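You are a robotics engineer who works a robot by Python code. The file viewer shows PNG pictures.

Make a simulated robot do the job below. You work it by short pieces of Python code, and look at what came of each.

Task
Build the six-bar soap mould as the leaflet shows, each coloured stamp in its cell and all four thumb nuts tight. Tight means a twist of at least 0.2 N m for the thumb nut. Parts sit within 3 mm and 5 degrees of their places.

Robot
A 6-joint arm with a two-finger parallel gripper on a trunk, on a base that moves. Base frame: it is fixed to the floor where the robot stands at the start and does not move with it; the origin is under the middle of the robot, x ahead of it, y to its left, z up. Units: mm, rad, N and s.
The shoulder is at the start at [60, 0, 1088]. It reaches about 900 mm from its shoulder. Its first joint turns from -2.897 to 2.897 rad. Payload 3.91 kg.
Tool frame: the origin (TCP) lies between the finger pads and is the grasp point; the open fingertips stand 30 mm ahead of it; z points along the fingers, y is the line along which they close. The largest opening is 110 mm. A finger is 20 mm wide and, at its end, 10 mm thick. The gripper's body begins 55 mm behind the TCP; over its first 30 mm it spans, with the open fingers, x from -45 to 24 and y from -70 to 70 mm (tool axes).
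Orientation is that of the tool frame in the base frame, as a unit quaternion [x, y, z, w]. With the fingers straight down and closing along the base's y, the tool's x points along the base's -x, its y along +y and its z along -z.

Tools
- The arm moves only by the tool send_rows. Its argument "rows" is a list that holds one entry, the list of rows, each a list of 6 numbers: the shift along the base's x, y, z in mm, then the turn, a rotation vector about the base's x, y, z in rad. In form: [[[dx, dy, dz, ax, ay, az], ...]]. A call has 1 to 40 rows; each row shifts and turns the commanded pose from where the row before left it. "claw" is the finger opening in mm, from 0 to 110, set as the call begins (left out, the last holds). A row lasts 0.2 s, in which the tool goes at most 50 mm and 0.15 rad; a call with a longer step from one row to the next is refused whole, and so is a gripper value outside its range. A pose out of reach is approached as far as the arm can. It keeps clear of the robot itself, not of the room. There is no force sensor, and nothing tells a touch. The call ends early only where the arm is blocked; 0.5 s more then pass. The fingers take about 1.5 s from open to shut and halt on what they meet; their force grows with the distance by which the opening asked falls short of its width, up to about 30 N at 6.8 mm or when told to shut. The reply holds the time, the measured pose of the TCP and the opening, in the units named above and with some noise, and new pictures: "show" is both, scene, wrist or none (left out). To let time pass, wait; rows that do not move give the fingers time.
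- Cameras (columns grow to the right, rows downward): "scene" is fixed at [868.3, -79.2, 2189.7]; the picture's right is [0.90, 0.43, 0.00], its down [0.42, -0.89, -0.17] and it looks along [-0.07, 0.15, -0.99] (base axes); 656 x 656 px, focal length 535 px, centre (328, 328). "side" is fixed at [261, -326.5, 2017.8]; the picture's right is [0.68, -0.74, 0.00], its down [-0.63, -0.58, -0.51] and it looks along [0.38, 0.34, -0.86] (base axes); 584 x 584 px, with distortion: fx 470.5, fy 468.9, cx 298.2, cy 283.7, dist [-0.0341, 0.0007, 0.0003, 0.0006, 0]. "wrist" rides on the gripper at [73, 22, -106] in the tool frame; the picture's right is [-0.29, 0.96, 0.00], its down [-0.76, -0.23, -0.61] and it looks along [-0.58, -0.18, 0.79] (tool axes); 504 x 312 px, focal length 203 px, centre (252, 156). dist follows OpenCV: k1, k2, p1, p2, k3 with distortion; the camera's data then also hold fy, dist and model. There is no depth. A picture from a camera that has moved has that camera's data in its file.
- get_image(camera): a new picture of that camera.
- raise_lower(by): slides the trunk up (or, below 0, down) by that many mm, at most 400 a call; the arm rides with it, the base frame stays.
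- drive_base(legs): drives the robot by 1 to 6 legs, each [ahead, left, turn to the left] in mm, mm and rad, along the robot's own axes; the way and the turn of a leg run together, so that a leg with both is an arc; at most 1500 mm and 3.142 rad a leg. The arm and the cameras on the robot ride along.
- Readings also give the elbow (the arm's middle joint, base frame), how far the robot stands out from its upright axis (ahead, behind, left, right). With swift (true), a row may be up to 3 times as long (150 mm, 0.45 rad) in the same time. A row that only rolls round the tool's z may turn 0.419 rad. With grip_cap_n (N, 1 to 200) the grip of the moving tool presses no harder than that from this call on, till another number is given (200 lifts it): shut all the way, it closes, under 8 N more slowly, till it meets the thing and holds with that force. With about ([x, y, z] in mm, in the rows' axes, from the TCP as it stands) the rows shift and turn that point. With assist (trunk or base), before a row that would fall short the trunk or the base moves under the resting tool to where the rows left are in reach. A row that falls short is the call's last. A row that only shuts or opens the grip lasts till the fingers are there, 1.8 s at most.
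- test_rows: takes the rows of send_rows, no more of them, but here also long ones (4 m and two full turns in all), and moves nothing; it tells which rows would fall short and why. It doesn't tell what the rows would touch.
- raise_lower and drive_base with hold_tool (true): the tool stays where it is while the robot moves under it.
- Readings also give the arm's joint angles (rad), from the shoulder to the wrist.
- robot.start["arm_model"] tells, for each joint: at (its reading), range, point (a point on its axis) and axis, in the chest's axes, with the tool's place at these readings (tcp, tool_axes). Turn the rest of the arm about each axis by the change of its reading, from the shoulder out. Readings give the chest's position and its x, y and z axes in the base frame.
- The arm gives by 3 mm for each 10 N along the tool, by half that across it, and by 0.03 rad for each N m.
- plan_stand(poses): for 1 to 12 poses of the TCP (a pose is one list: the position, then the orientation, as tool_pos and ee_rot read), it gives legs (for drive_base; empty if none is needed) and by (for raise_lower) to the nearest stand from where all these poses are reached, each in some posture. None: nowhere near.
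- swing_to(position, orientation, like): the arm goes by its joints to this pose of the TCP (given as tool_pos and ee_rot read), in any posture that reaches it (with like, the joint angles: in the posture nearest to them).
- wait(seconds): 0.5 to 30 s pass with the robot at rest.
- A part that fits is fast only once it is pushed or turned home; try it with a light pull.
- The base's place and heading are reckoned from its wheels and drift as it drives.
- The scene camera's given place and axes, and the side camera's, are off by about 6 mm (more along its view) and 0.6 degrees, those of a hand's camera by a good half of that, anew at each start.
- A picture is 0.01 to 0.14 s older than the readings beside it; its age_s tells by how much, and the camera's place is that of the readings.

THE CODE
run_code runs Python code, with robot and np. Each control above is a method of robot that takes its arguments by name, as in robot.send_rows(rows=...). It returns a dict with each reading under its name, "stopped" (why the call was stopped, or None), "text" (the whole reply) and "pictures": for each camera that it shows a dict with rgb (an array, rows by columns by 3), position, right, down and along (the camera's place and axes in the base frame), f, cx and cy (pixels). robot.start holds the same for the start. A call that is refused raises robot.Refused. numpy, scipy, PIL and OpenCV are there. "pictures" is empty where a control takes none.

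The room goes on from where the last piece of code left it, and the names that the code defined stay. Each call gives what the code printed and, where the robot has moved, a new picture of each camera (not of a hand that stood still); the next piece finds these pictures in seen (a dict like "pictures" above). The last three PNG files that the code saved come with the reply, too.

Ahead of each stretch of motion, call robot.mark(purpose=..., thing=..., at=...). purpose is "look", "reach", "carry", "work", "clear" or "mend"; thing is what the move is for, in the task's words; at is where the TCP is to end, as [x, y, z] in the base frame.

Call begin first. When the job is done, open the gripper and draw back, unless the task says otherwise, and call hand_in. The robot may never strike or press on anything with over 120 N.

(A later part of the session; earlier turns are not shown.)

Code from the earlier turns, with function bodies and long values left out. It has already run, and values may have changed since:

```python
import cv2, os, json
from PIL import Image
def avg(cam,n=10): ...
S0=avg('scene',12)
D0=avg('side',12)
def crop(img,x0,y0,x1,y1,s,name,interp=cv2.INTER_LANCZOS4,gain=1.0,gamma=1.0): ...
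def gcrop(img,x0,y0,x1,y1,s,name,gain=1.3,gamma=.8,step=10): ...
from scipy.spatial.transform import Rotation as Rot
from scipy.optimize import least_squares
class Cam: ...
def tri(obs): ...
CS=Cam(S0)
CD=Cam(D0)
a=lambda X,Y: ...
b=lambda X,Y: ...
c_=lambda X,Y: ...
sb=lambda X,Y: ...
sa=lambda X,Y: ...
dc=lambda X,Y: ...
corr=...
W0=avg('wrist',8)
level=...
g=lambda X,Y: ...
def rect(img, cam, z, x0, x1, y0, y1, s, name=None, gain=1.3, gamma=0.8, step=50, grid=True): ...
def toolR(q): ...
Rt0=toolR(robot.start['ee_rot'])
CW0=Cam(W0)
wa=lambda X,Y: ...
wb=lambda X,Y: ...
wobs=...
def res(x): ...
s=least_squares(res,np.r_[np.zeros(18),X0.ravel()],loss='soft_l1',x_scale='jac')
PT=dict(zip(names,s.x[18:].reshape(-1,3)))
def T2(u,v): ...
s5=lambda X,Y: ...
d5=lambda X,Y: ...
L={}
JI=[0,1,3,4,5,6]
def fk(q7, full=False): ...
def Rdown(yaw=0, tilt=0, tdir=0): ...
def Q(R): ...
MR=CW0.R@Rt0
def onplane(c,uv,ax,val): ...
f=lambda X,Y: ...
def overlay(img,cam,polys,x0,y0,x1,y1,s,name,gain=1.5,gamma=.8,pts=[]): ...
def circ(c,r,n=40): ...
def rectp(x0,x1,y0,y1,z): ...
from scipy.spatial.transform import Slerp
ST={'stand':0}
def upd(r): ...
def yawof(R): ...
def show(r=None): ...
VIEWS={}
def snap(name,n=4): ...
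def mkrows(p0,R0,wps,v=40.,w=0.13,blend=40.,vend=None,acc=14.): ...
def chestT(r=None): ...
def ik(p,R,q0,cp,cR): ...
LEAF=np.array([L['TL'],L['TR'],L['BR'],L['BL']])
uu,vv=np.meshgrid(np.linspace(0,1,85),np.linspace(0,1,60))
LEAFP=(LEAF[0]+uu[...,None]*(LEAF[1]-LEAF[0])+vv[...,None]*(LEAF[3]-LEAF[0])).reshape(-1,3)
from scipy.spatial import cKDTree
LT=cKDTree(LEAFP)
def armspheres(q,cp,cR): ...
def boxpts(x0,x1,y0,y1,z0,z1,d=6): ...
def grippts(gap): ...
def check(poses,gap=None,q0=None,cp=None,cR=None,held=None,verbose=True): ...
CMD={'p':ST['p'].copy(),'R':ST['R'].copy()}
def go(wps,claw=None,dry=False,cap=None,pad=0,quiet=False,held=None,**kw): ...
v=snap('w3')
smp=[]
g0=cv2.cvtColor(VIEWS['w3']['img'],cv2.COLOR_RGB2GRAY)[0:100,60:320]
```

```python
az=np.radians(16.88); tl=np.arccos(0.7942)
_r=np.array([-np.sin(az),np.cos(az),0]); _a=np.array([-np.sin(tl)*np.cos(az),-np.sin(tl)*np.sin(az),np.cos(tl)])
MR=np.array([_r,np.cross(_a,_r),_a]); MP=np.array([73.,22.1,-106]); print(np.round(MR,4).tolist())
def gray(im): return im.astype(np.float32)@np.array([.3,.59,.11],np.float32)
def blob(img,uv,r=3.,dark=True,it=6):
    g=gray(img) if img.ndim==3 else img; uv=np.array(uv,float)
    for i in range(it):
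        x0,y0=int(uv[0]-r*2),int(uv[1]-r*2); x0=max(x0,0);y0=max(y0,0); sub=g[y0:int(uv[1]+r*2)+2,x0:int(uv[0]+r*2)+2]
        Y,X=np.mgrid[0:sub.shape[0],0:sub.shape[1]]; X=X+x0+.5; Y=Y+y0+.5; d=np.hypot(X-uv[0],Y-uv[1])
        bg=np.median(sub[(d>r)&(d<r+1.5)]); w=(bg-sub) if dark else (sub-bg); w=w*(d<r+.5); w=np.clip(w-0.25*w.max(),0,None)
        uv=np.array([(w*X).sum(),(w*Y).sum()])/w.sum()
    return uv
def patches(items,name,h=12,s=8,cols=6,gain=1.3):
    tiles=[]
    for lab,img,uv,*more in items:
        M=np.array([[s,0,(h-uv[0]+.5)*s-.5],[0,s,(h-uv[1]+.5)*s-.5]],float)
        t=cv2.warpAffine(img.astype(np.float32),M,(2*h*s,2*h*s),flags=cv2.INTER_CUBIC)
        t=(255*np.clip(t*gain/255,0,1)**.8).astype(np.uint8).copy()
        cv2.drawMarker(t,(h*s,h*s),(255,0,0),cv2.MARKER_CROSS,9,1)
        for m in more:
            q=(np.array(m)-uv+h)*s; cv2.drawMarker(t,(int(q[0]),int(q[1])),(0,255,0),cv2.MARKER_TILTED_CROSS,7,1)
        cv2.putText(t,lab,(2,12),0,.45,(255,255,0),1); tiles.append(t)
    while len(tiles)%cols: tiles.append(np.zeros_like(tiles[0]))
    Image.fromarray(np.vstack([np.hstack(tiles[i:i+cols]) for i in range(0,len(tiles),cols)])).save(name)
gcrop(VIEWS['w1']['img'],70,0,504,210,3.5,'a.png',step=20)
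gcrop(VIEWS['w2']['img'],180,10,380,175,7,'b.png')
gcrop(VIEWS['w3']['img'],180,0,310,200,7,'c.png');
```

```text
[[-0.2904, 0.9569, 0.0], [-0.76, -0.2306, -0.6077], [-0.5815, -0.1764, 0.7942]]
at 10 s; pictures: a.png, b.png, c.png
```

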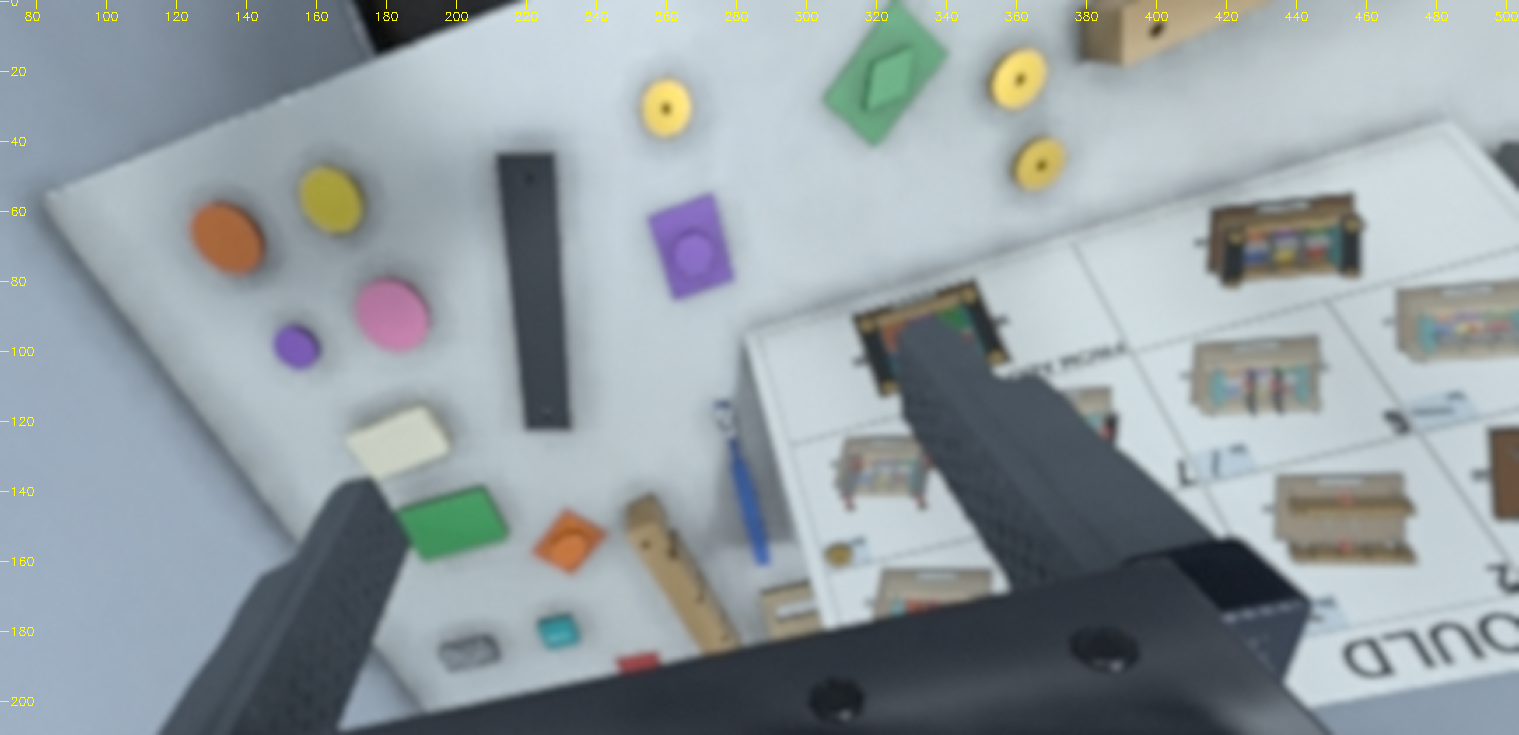

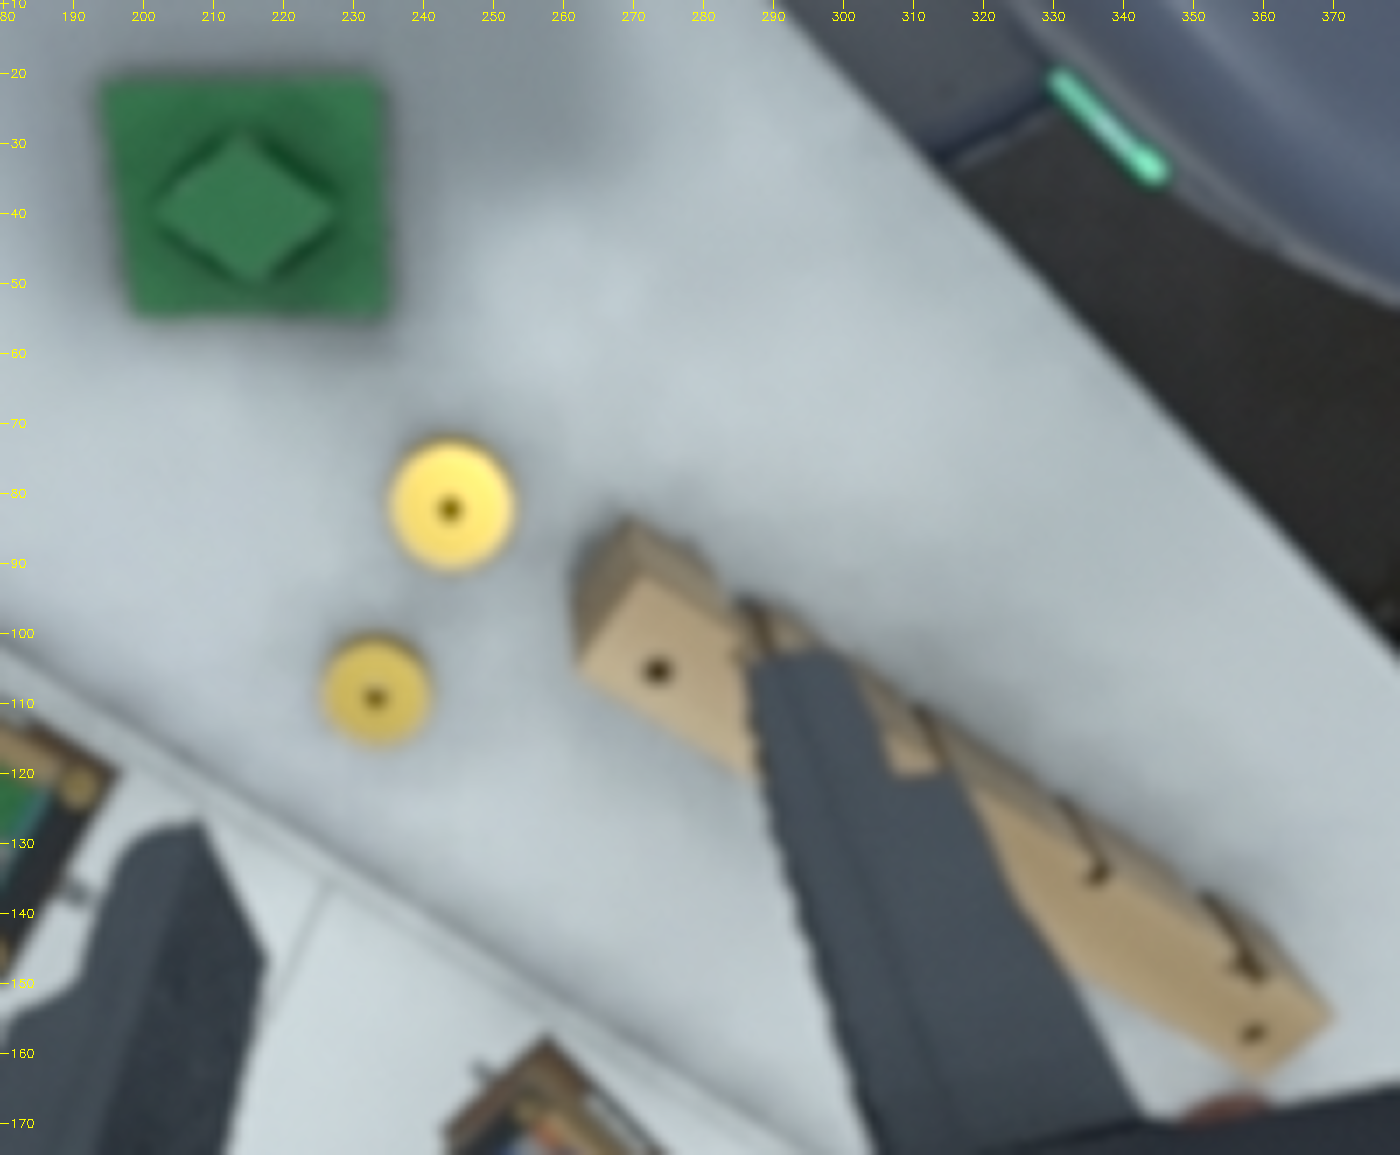

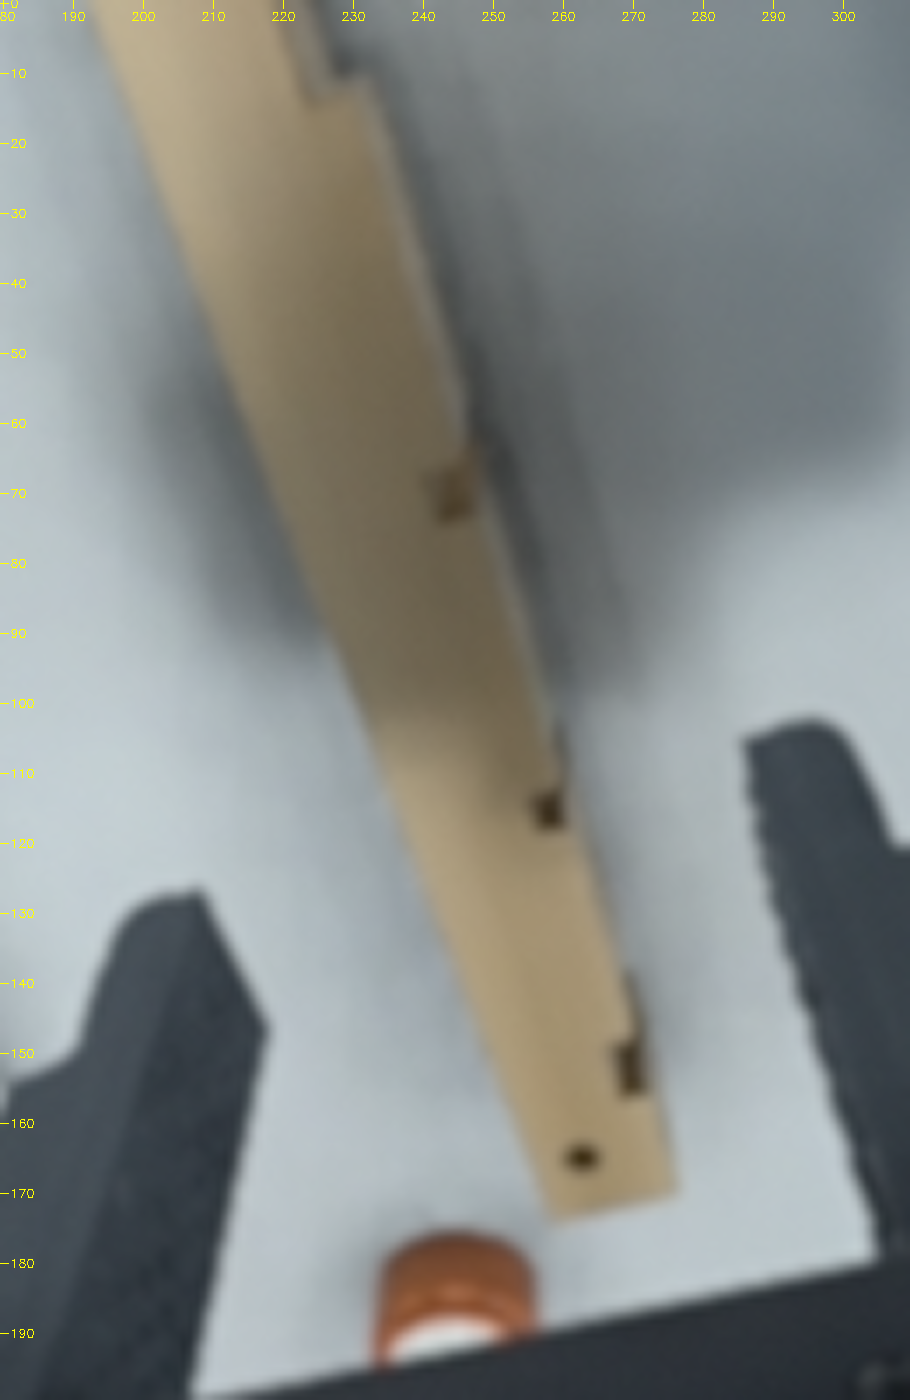

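```python
OBS={}  # (view,point)->(uv,sigma)
for k,(u,v) in corr.items(): OBS['S',k]=(np.array(u),.25); OBS['D',k]=(np.array(v),.25)
for k,u in wobs.items(): OBS['w0',k]=(np.array(u),.4)
def add(view,name,uv,r=None,sig=None,dark=True):
    img={'S':S0['rgb'],'D':D0['rgb']}.get(view); img=VIEWS[view]['img'] if img is None else img
    if r: uv=blob(img,uv,r,dark)
    OBS[view,name]=(np.array(uv,float),sig or (.15 if r else .35))
for k in ['w1h1','w1h2','w2h1','w2h2','n1','n2','n3','n4']:
    add('S',k,corr[k][0],2); add('D',k,corr[k][1],2)
f1=lambda X,Y:(70+X/3.5,Y/3.5); f2=lambda X,Y:(180+X/7,10+Y/7); f3=lambda X,Y:(180+X/7,Y/7); g3=lambda X,Y:(X/3,Y/3)
add('w1','n3',f1(666,108),2.5);add('w1','n1',f1(1020,79),2.5);add('w1','n2',f1(1041,165),2.5);add('w1','w1h2',f1(1157,30),3);add('w1','b1h1',f1(530,179),2.5,sig=.4);add('w1','w2h1',f1(645,545),2,sig=.3)
add('w1','purple',f1(694,255));add('w1','orange',f1(570,548));add('w1','ylid',f1(331,201));add('w1','plid',f1(392,316));add('w1','olid',f1(226,239));add('w1','vlid',f1(296,348))
add('w2','n1',f2(450,510),3);add('w2','n2',f2(375,698),3);add('w2','w1h2',f2(657,671),3);add('w2','w1h1',f2(1254,1034),2.5)
add('w3','w1h1',f3(582,1158),3)
add('w2','green',f2(245,210)); add('w1','green',f1(890,79)); add('D','green',c_(389,343)); 
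# leaflet marks
add('w1','lfA',f1(1074,241));add('w2','lfA',g3(680,408)); add('D','lfA',c_(391,141))
add('w1','lfB',f1(790,445));add('w2','lfB',g3(240,331)); add('D','lfB',c_(657,224))
add('w1','lfN',f1(838,554));add('w2','lfN',g3(130,490),sig=.6); add('D','lfN',c_(700,137))
add('w1','lfC',f1(1327,300));add('w3','lfC',g3(190,398))
add('w2','lfD',g3(467,302)); add('D','lfD',d5(541,862)); add('w1','lfD',f1(866,323))
add('w2','lfE',g3(575,368)); add('w1','lfE',f1(968,296))
add('w3','lfF',g3(325,259)); add('w1','lfF',f1(1235,238)); add('w3','lfG',g3(375,410)); add('w1','lfG',f1(1352,222))
add('w2','bFR',g3(1268,482),sig=.7); add('w2','bFL',g3(1405,620),sig=.5); add('w2','sFLt',g3(1420,702),sig=.7); add('w2','tcorner',g3(1497,698),sig=.7)
level[5].append('green')
DIST=[]  # equal-length constraints
EQ=[(('w1h1','w1h2'),('w2h1','w2h2')),(('w1h1','w1h2'),('sFLt','sFRt')),(('w1h1','w1h2'),('sBLt','sBRt')),(('sFLt','sBLt'),('sFRt','sBRt')),(('sFLt','sBLt'),('b1h1','b1h2'))]
def standT(x): 
    return Rot.from_euler('z',x[2]).as_matrix(),np.array([x[0],x[1],0.])
SC={0:np.zeros(3),1:np.array([329,-80,0.])}
def wcam(view,mount,dv=np.zeros(6),st=np.zeros(3)):
    v=VIEWS[view]; c=v['cam']; Rt=c.R.T@MR; pt=c.p-Rt@MP
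    Rt=Rot.from_rotvec(dv[3:]).as_matrix()@Rt; pt=pt+dv[:3]
    Rs,ts=standT(st); o=SC[v['stand']]; Rt=Rs@Rt; pt=Rs@(pt-o)+o+ts
    cc=c.copy(); cc.p=pt+Rt@(MP+mount[:3]); cc.R=(MR@Rot.from_rotvec(mount[3:]).as_matrix().T)@Rt.T
    cc.tp=pt; cc.tR=Rt
    return cc
BA={'S':s.x[:6].copy(),'D':s.x[6:12].copy(),'mount':np.zeros(6),'dv':{},'st':{}}
def getcam(view):
    if view=='S': return CS.adj(BA['S'])
    if view=='D': return CD.adj(BA['D'])
    return wcam(view,BA['mount'],BA['dv'].get(view,np.zeros(6)),BA['st'].get(VIEWS[view]['stand'],np.zeros(3)))
def bundle(sp=.6,sr=.002,verbose=True,extra=None):
    cnt={}
    for (v,k) in OBS: cnt.setdefault(k,[]).append(v)
    pn=[k for k in cnt if len(cnt[k])>1]; vs=sorted({v for v,k in OBS if v in VIEWS and k in pn}); sts=sorted({VIEWS[v]['stand'] for v in vs}-{1})
    for k in pn:
        if k not in PT: PT[k]=tri([(getcam(v),OBS[v,k][0]) for v in cnt[k]])[0]
    pi={k:i for i,k in enumerate(pn)}; byv={}
    for (v,k),(uv,sg) in OBS.items():
        if k in pi: byv.setdefault(v,[]).append((pi[k],uv,sg,k))
    byv={v:(np.array([o[0] for o in l]),np.array([o[1] for o in l]),np.array([o[2] for o in l]),[o[3] for o in l]) for v,l in byv.items()}
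    o1=18;o2=o1+6*len(vs);o3=o2+3*len(sts)
    x0=np.r_[BA['S'],BA['D'],BA['mount'],np.concatenate([BA['dv'].get(v,np.zeros(6)) for v in vs]),np.concatenate([BA['st'].get(t,np.zeros(3)) for t in sts]),np.array([PT[k] for k in pn]).ravel()]
    def cams(x):
        c={'S':CS.adj(x[:6]),'D':CD.adj(x[6:12])}
        for i,v in enumerate(vs):
            t=VIEWS[v]['stand']; st=x[o2+3*sts.index(t):o2+3*sts.index(t)+3] if t in sts else np.zeros(3)
            c[v]=wcam(v,x[12:18],x[o1+6*i:o1+6*i+6],st)
        return c
    def res(x):
        X=x[o3:].reshape(-1,3); c=cams(x); r=[]
        for v,(ii,uv,sg,_) in byv.items(): r.append(((c[v].proj(X[ii])-uv)/sg[:,None]).ravel())
        for g in level:
            z=np.array([X[pi[k],2] for k in g if k in pi]); r.append((z-z.mean())/0.15)
        D=lambda p:np.linalg.norm(X[pi[p[0]]]-X[pi[p[1]]])
        r.append(np.array([(D(p)-D(q))/.2 for p,q in EQ]))
        for k in ['sFL','sFR','sBL','sBR']: r.append((X[pi[k+'t'],:2]-X[pi[k+'b'],:2])/.1)
        if extra: r.append(extra(lambda k:X[pi[k]],x))
        r+=[x[:3]/5,x[3:6]/.007,x[6:9]/5,x[9:12]/.007,x[12:15]/2.5,x[15:18]/.004,(x[o1:o2].reshape(-1,6)/([sp]*3+[sr]*3)).ravel(),(x[o2:o3].reshape(-1,3)/[6,6,.012]).ravel()]
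        return np.concatenate(r)
    s=least_squares(res,x0,loss='soft_l1',f_scale=1.5,x_scale='jac',max_nfev=30); x=s.x
    BA['S']=x[:6];BA['D']=x[6:12];BA['mount']=x[12:18]
    for i,v in enumerate(vs): BA['dv'][v]=x[o1+6*i:o1+6*i+6]
    for i,t in enumerate(sts): BA['st'][t]=x[o2+3*i:o2+3*i+3]
    PT.update(zip(pn,x[o3:].reshape(-1,3))); c=cams(x); sd=np.sqrt(np.diag(np.linalg.inv(s.jac.T@s.jac)))
    if verbose:
        print('cost',s.cost,'n',len(s.fun)-len(x)); d6=lambda y:np.r_[y[:3],y[3:]*57.3]
        print('S',d6(BA['S']),'D',d6(BA['D']),'\nmount',d6(BA['mount']),'sd',d6(sd[12:18]))
        for v in vs: print(v,d6(BA['dv'][v]))
        for t in sts: print('stand',t,BA['st'][t]*[1,1,57.3])
        for v,(ii,uv,sg,ks) in byv.items():
            e=c[v].proj(np.array([PT[k] for k in ks]))-uv
            print(v,'rms %.2f'%np.sqrt((e**2).mean()),[(k,np.round(ee,1).tolist()) for k,ee,g in zip(ks,e,sg) if np.abs(ee).max()>2.5*g])
    BA['sd']=dict(zip(pn,sd[o3:].reshape(-1,3)))
bundle()
for k in ['w1h1','w1h2','n1','n2','green','b1h1','screw','cross1','cross2','sFLt','sFRt','sBLt','sBRt','tcorner']: print(k,PT[k],BA['sd'][k])
print(np.linalg.norm(PT['w1h1']-PT['w1h2']),np.linalg.norm(PT['sFLt']-PT['sBLt']))
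```

```text
cost 82.86732137796076 n 185
S [17.47 -4.22  8.44 -0.05  0.38 -0.63] D [ 6.58  7.07 -8.56 -0.2  -0.36  0.02] 
mount [ 0.52  1.1  -0.1  -0.28 -0.47  0.05] sd [1.17 1.14 2.39 0.12 0.13 0.18]
w0 [ 0.06  0.02 -0.2  -0.08  0.03 -0.02]
w1 [-0.3   0.02  0.09  0.05  0.    0.02]
w2 [ 0.68 -1.15 -0.03  0.07 -0.02 -0.01]
w3 [ 0.55  0.33 -0.12  0.03  0.05  0.05]
stand 0 [ 7.3   2.4  -0.15]
S rms 0.20 [('sFRt', [-0.1, 0.7]), ('sBRt', [0.0, 0.8])]
D rms 0.19 []
w0 rms 0.25 []
w1 rms 0.25 []
w2 rms 0.43 []
w3 rms 0.10 []
w1h1 [614.01 198.8  908.53] [1.37 2.16 3.43]
w1h2 [635.87   4.76 908.49] [1.16 1.41 3.43]
n1 [644.35 -47.61 877.99] [1.18 1.25 3.56]
n2 [692.83 -34.45 877.99] [1.37 1.37 3.56]
green [ 622.2  -116.65  879.35] [1.17 1.11 3.64]
b1h1 [ 612.16 -327.3   873.95] [1.42 1.34 3.7 ]
screw [653.04 331.3  868.1 ] [1.83 2.92 3.82]
cross1 [653.71 493.47 881.51] [2.23 3.64 3.57]
cross2 [653.61 441.99 881.5 ] [2.09 3.39 3.57]
sFLt [575.25 562.5  952.  ] [2.3  3.89 3.37]
sFRt [575.61 367.27 952.05] [1.76 2.93 3.37]
sBLt [730.39 563.46 952.04] [2.51 4.02 3.37]
sBRt [730.72 368.19 952.04] [2.04 3.09 3.37]
tcorner [528.02 829.92 867.96] [3.16 5.56 4.13]
195.2709241763463 155.14789822666407
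at 10 s; pictures: none, as the robot has not moved
```

```python
FING=[(110.1,10,-1,(176.2,136.0)),(110.1,-10,-1,(188,155)),(110.1,10,1,(324.6,94.5)),(110.1,-10,1,(327.0,118.6)),(55.6,10,-1,(209.0,126.7)),(55.6,-10,-1,(218.3,147.1)),(55.6,10,1,(286.0,105.6))]
def tcam(m=None):
    m=BA['mount'] if m is None else m
    c=CW0.copy(); c.p=MP+m[:3]; c.R=MR@Rot.from_rotvec(m[3:]).as_matrix().T; return c
def fres(m):
    c=tcam(m); return np.array([c.proj([x,s_*g/2,30])-uv for g,x,s_,uv in FING])
print(fres(BA['mount']))
s2=least_squares(lambda x:np.r_[fres(np.r_[x,BA['mount'][3:]]).ravel()],np.zeros(3)); print(s2.x,s2.fun)
ex1=lambda X,x:fres(x[12:18]).ravel()/.5
bundle(extra=ex1); print(fres(BA['mount']))
for k in ['w1h1','w1h2','n1','n2','green','b1h1','screw','cross1','cross2','sFLt','sFRt','sBLt','sBRt','tcorner']: print(k,PT[k],BA['sd'][k])
print(np.linalg.norm(PT['w1h1']-PT['w1h2']),np.linalg.norm(PT['sFLt']-PT['sBLt']))
im=rect(VIEWS['w3']['img'],getcam('w3'),PT['w1h1'][2],590,660,0,230,6,'a.png',step=10)
im=rect(VIEWS['w2']['img'],getcam('w2'),PT['w1h1'][2],590,660,-30,230,6,'b.png',step=10)
```

```text
[[ 2.34 -1.95]
 [ 2.56 -1.43]
 [-2.69 -1.01]
 [-2.71  0.03]
 [ 1.72 -1.75]
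 [ 2.49 -1.43]
 [-3.1  -1.07]]
[-1.47  0.53  5.57] [-0.41 -0.33  0.43  0.75  0.33 -0.91  0.16  1.12  0.13 -0.44  1.38  0.54 -1.81 -0.51]
cost 94.42173815254027 n 199
S [20.23 -2.77 10.55  0.02  0.36 -0.34] D [ 5.95  4.38 -8.12 -0.16 -0.37  0.32] 
mount [-1.1   0.09  5.02 -0.36 -0.43 -0.24] sd [0.41 0.39 0.48 0.11 0.12 0.14]
w0 [ 0.04  0.02 -0.06 -0.09  0.01 -0.01]
w1 [-0.34  0.43  0.29  0.06 -0.    0.04]
w2 [ 0.2  -0.74 -0.34  0.05  0.03  0.01]
w3 [-0.09  0.16  0.08  0.03  0.02  0.  ]
stand 0 [ 4.28  1.62 -0.11]
S rms 0.19 [('sFRt', [-0.0, 0.6]), ('sBRt', [0.1, 0.8])]
D rms 0.19 []
w0 rms 0.26 []
w1 rms 0.26 [('orange', [-0.6, 0.9])]
w2 rms 0.40 []
w3 rms 0.10 []
[[-0.27 -0.52]
 [ 0.42  0.57]
 [ 0.08 -0.32]
 [-0.22  1.56]
 [ 0.28 -0.48]
 [ 1.37  0.47]
 [-1.84 -0.17]]
w1h1 [613.47 202.78 900.47] [0.78 1.83 2.02]
w1h2 [636.61   7.25 900.42] [0.72 1.03 2.02]
n1 [645.4  -45.46 869.55] [0.79 0.84 2.17]
n2 [694.2  -31.95 869.55] [0.96 0.93 2.17]
green [ 623.43 -115.2   870.88] [0.84 0.73 2.28]
b1h1 [ 614.36 -327.46  865.43] [1.14 1.04 2.37]
screw [652.22 336.59 859.76] [1.2  2.59 2.58]
cross1 [652.06 500.13 873.31] [1.48 3.25 2.23]
cross2 [652.23 448.21 873.3 ] [1.38 3.01 2.23]
sFLt [572.62 569.3  944.34] [1.55 3.49 2.  ]
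sFRt [573.97 372.45 944.39] [1.14 2.6  2.  ]
sBLt [729.01 571.08 944.38] [1.65 3.58 2.  ]
sBRt [730.33 374.19 944.38] [1.34 2.69 2.  ]
tcorner [523.59 838.93 859.71] [2.25 5.07 3.01]
196.8900822816249 156.40157892723747
at 10 s; pictures: a.png, b.png
```

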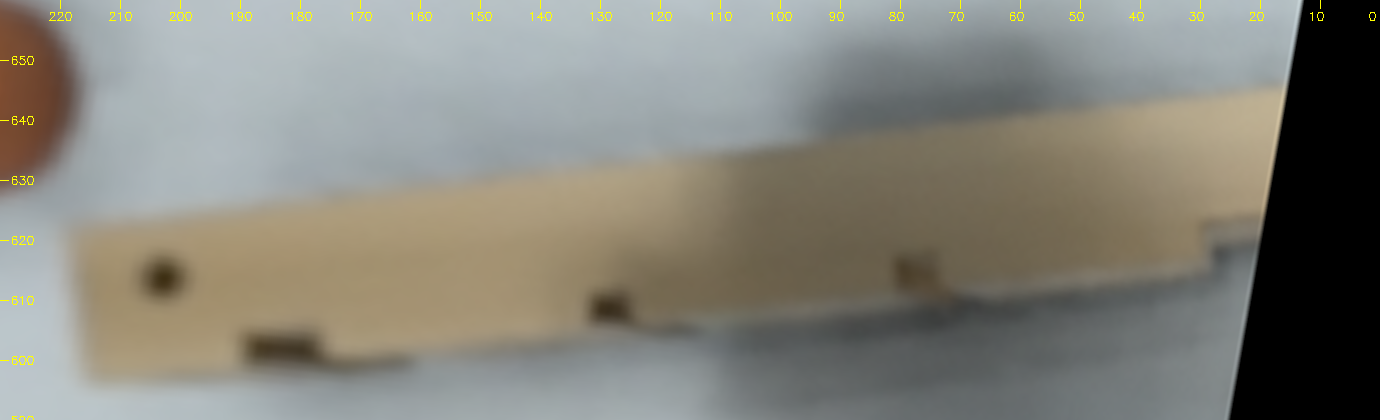

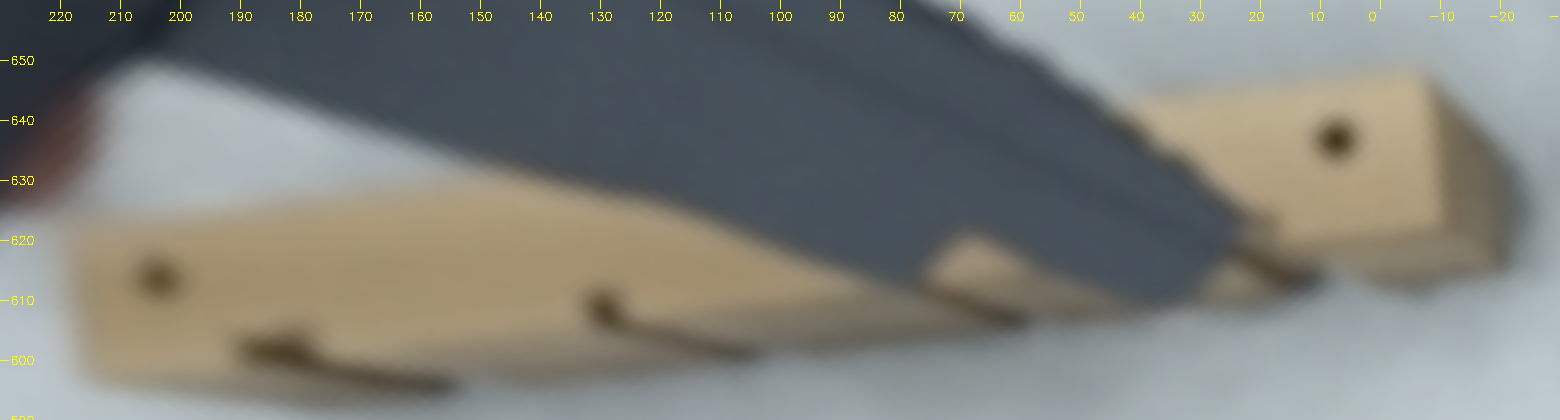

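```python
go([([622,104.7,965],Rdown(96.75)),([622,104.7,909],Rdown(96.75))],v=30)
v=snap('w4')
gcrop(v['img'],0,0,504,260,3,'a.png',step=20)
im=rect(v['img'],getcam('w4'),PT['w1h1'][2],580,670,10,160,9,'b.png',step=10)
```

```text
t 11.6 pos [622.9, 102.9, 907.8] yaw 96.65 z-axis [-0.0017, 0.0042, -1.0] gap 55.6 stopped None q [-0.663, 0.517, 0.0, 2.094, 0.007, 0.529, -1.035] base [328.8, -79.8, -0.007] chest z 1086.9
  err [ 0.9 -1.8 -1.2] [0.0042, 0.0017, -0.0018]
at 12 s; pictures: scene, wrist, side, a.png, b.png
```

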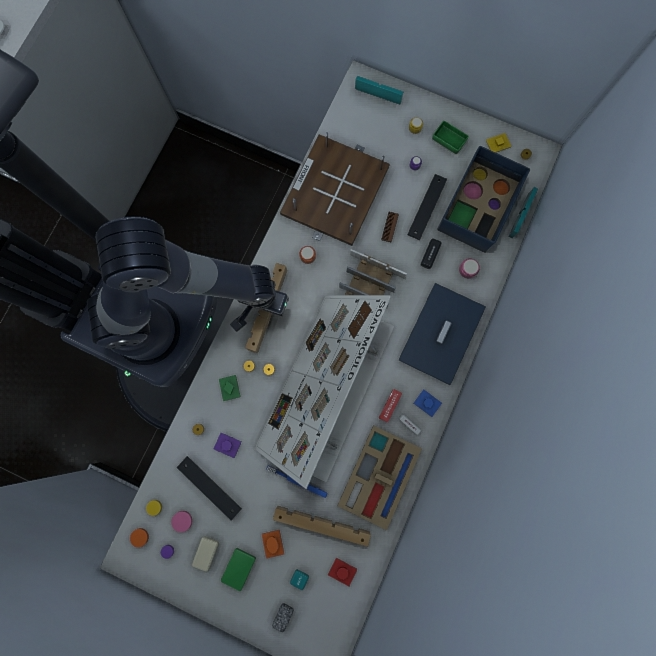

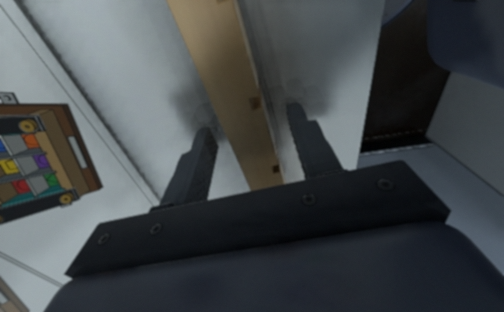

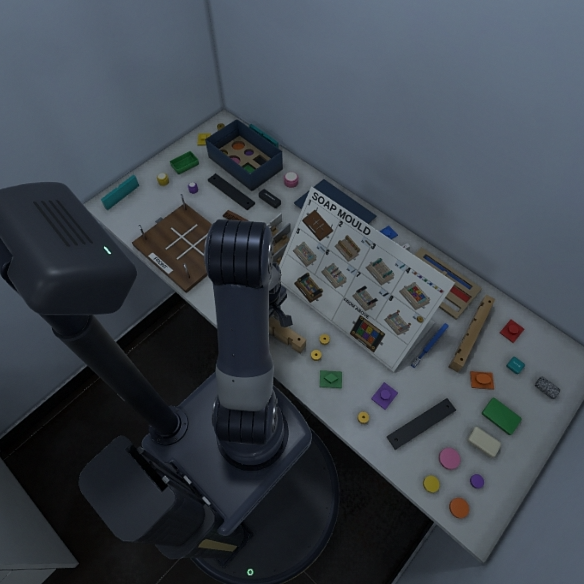

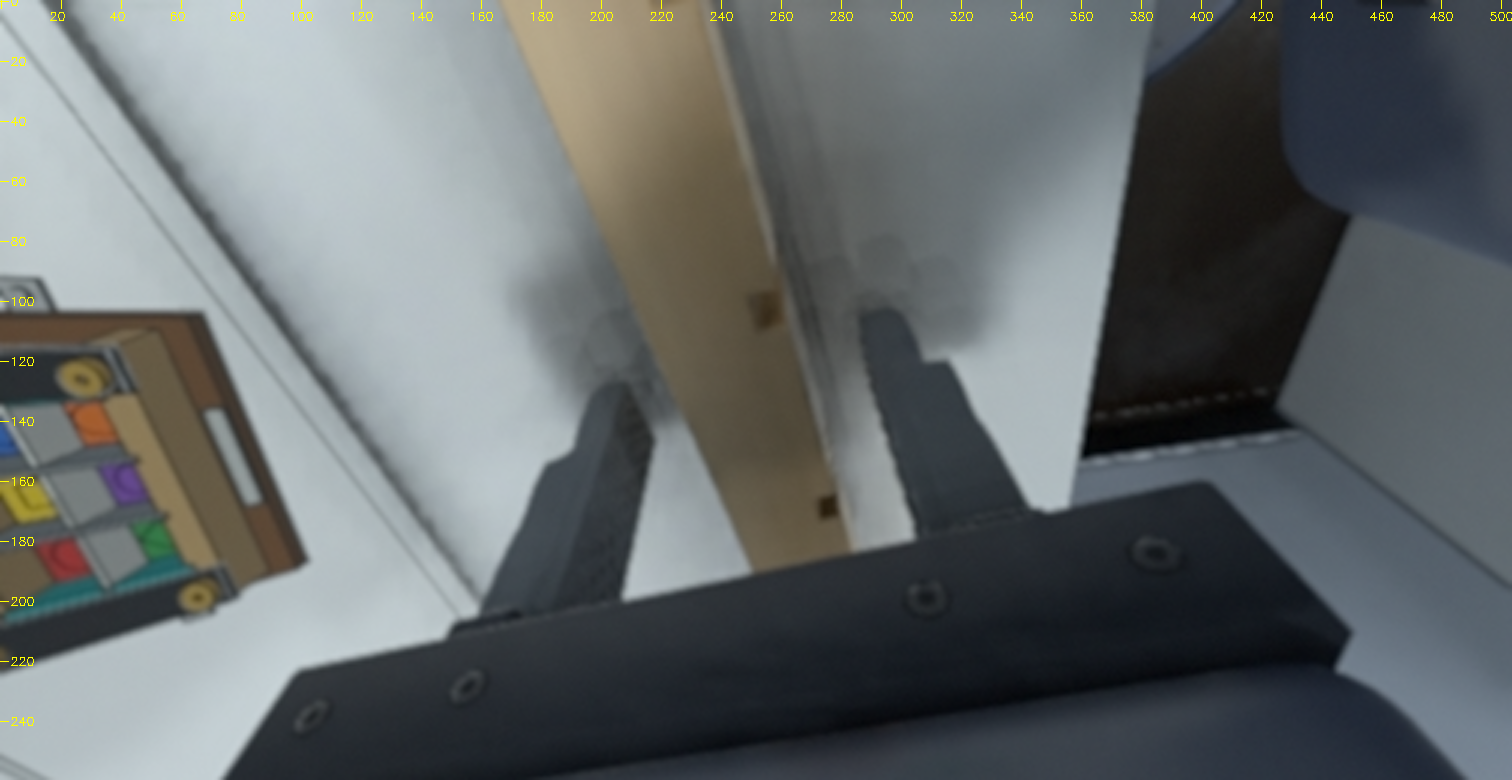

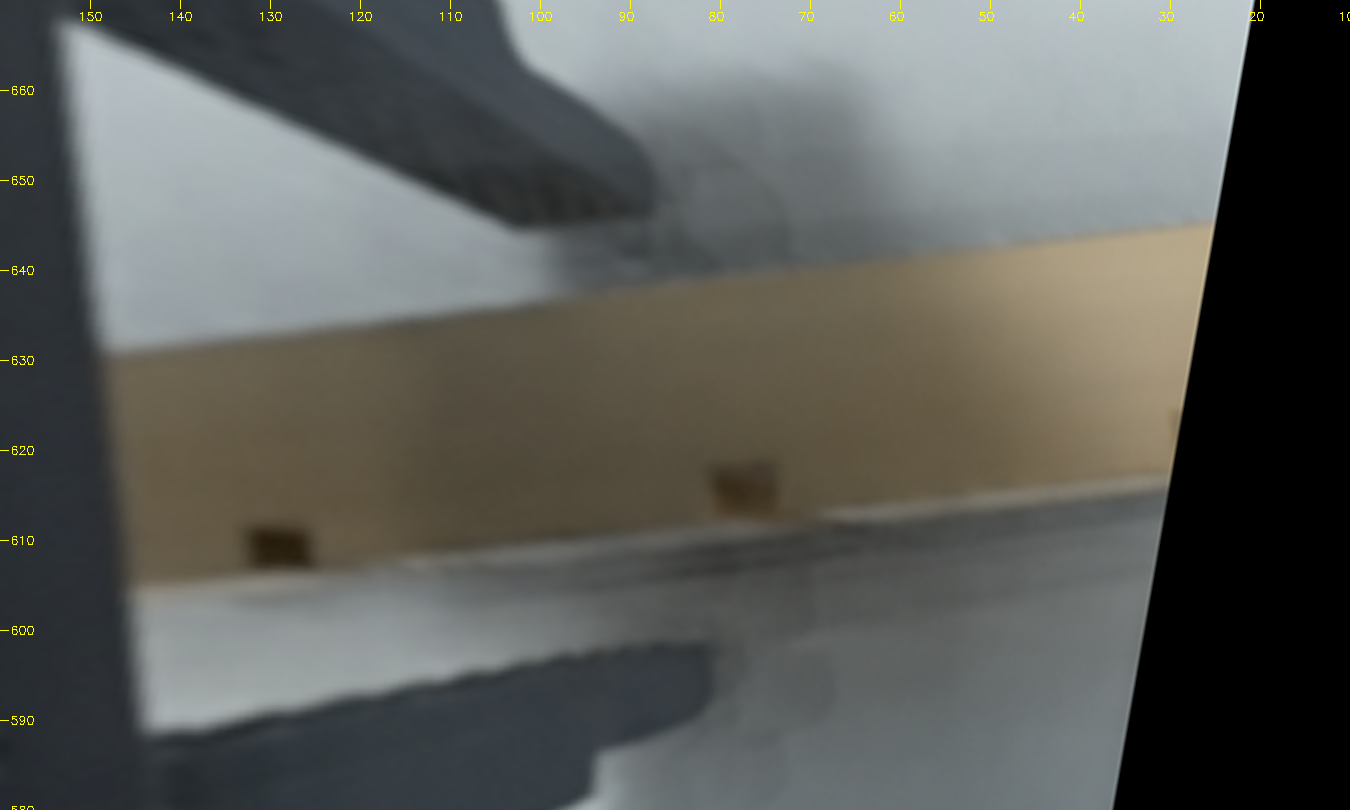

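```python
def grip(claw,cap=None,n=1):
    k={'grip_cap_n':cap} if cap else {}
    r=upd(robot.send_rows(rows=[[[0.]*6]*n],claw=claw,**k)); show(); return r
grip(0)
v=snap('w5')
robot.mark(purpose='carry',thing='side wall',at=[727,472,922])
go([([622,104.7,985],Rdown(96.75)),([680,330,1020],Rdown(93))],blend=50)
v=snap('w6')
gcrop(v['img'],0,0,504,260,3,'a.png',step=20);
```

```text
t 12.6 pos [622.9, 103.1, 908.1] yaw 96.65 z-axis [-0.003, 0.0027, -1.0] gap 26.3 stopped None q [-0.665, 0.517, 0.0, 2.093, 0.005, 0.532, -1.031] base [328.8, -79.8, -0.007] chest z 1086.9
t 15.3 pos [681.2, 329.3, 1020.4] yaw 92.75 z-axis [0.0015, -0.0042, -1.0] gap 26.3 stopped None q [-0.955, 0.682, 0.0, 1.304, -0.003, 1.155, -0.668] base [328.8, -79.8, -0.007] chest z 1088.5
  err [ 1.2 -0.7  0.4] [-0.0042, -0.0015, -0.0043]
at 15 s; pictures: scene, wrist, side, a.png
```

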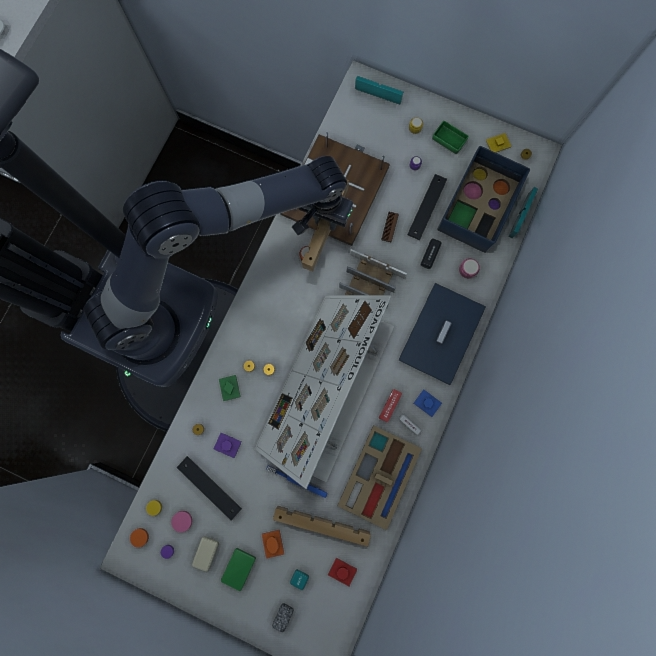

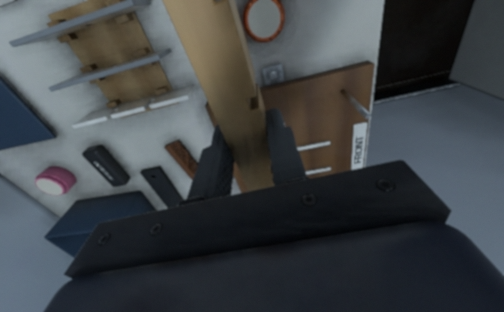

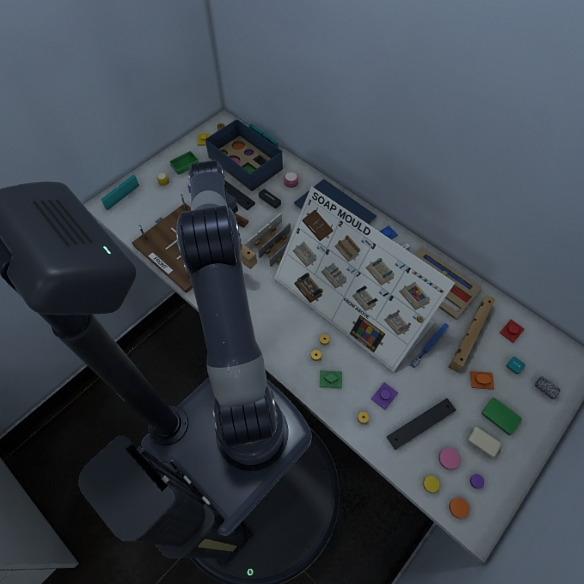

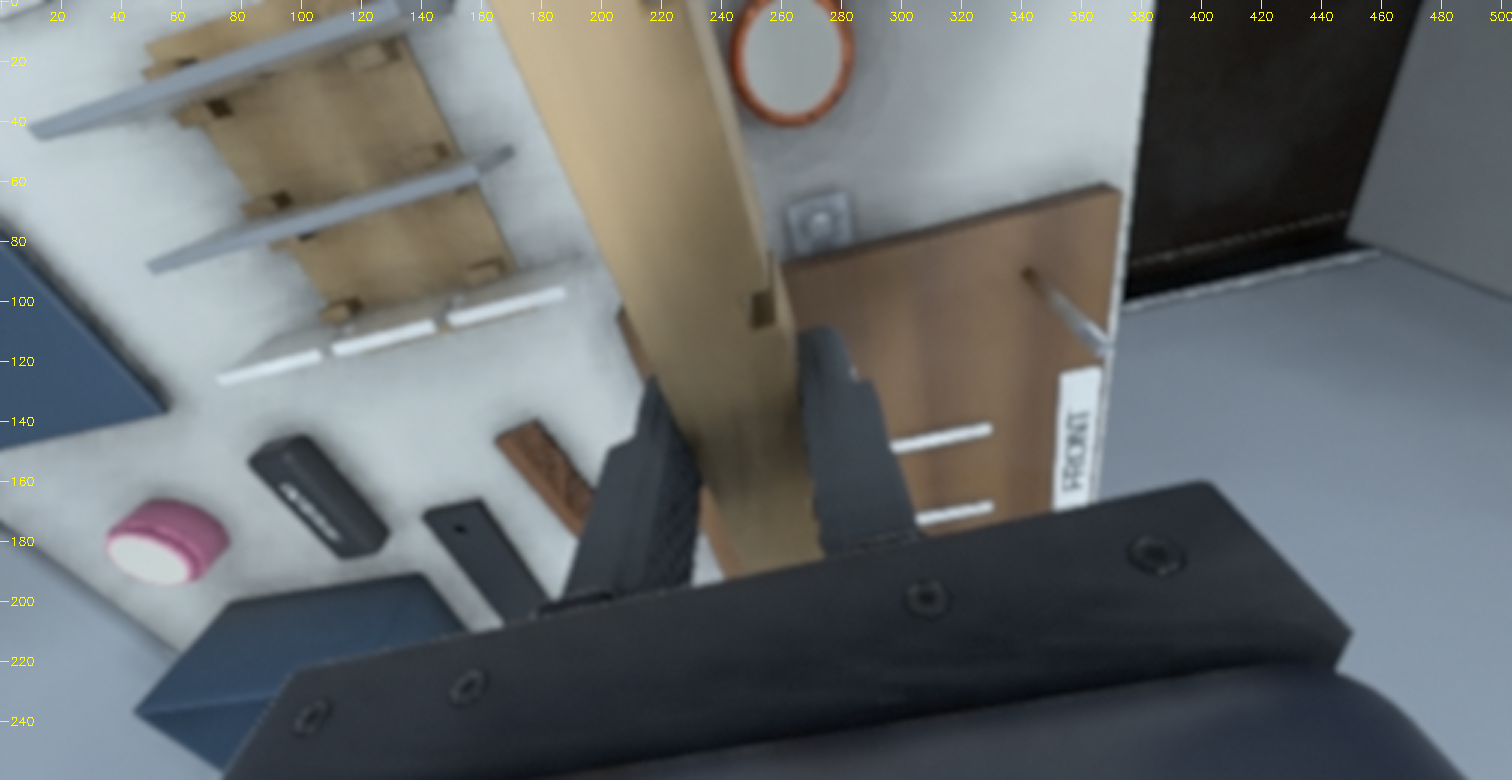

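```python
go([([682,440,1015],Rdown(90.5))])
v=snap('w7')
gcrop(v['img'],0,0,504,260,3,'a.png',step=20);
gcrop(VIEWS['w6']['img'],200,40,390,190,7,'b.png');
```

```text
t 17.1 pos [681.4, 438.9, 1014.4] yaw 90.65 z-axis [0.0028, 0.0, -1.0] gap 26.3 stopped None q [-1.059, 0.934, 0.0, 0.871, -0.003, 1.333, -0.527] base [328.8, -79.8, -0.007] chest z 1088.5
  err [-0.6 -1.1 -0.6] [0.0, -0.0028, 0.0026]
at 17 s; pictures: scene, wrist, side, a.png, b.png
```

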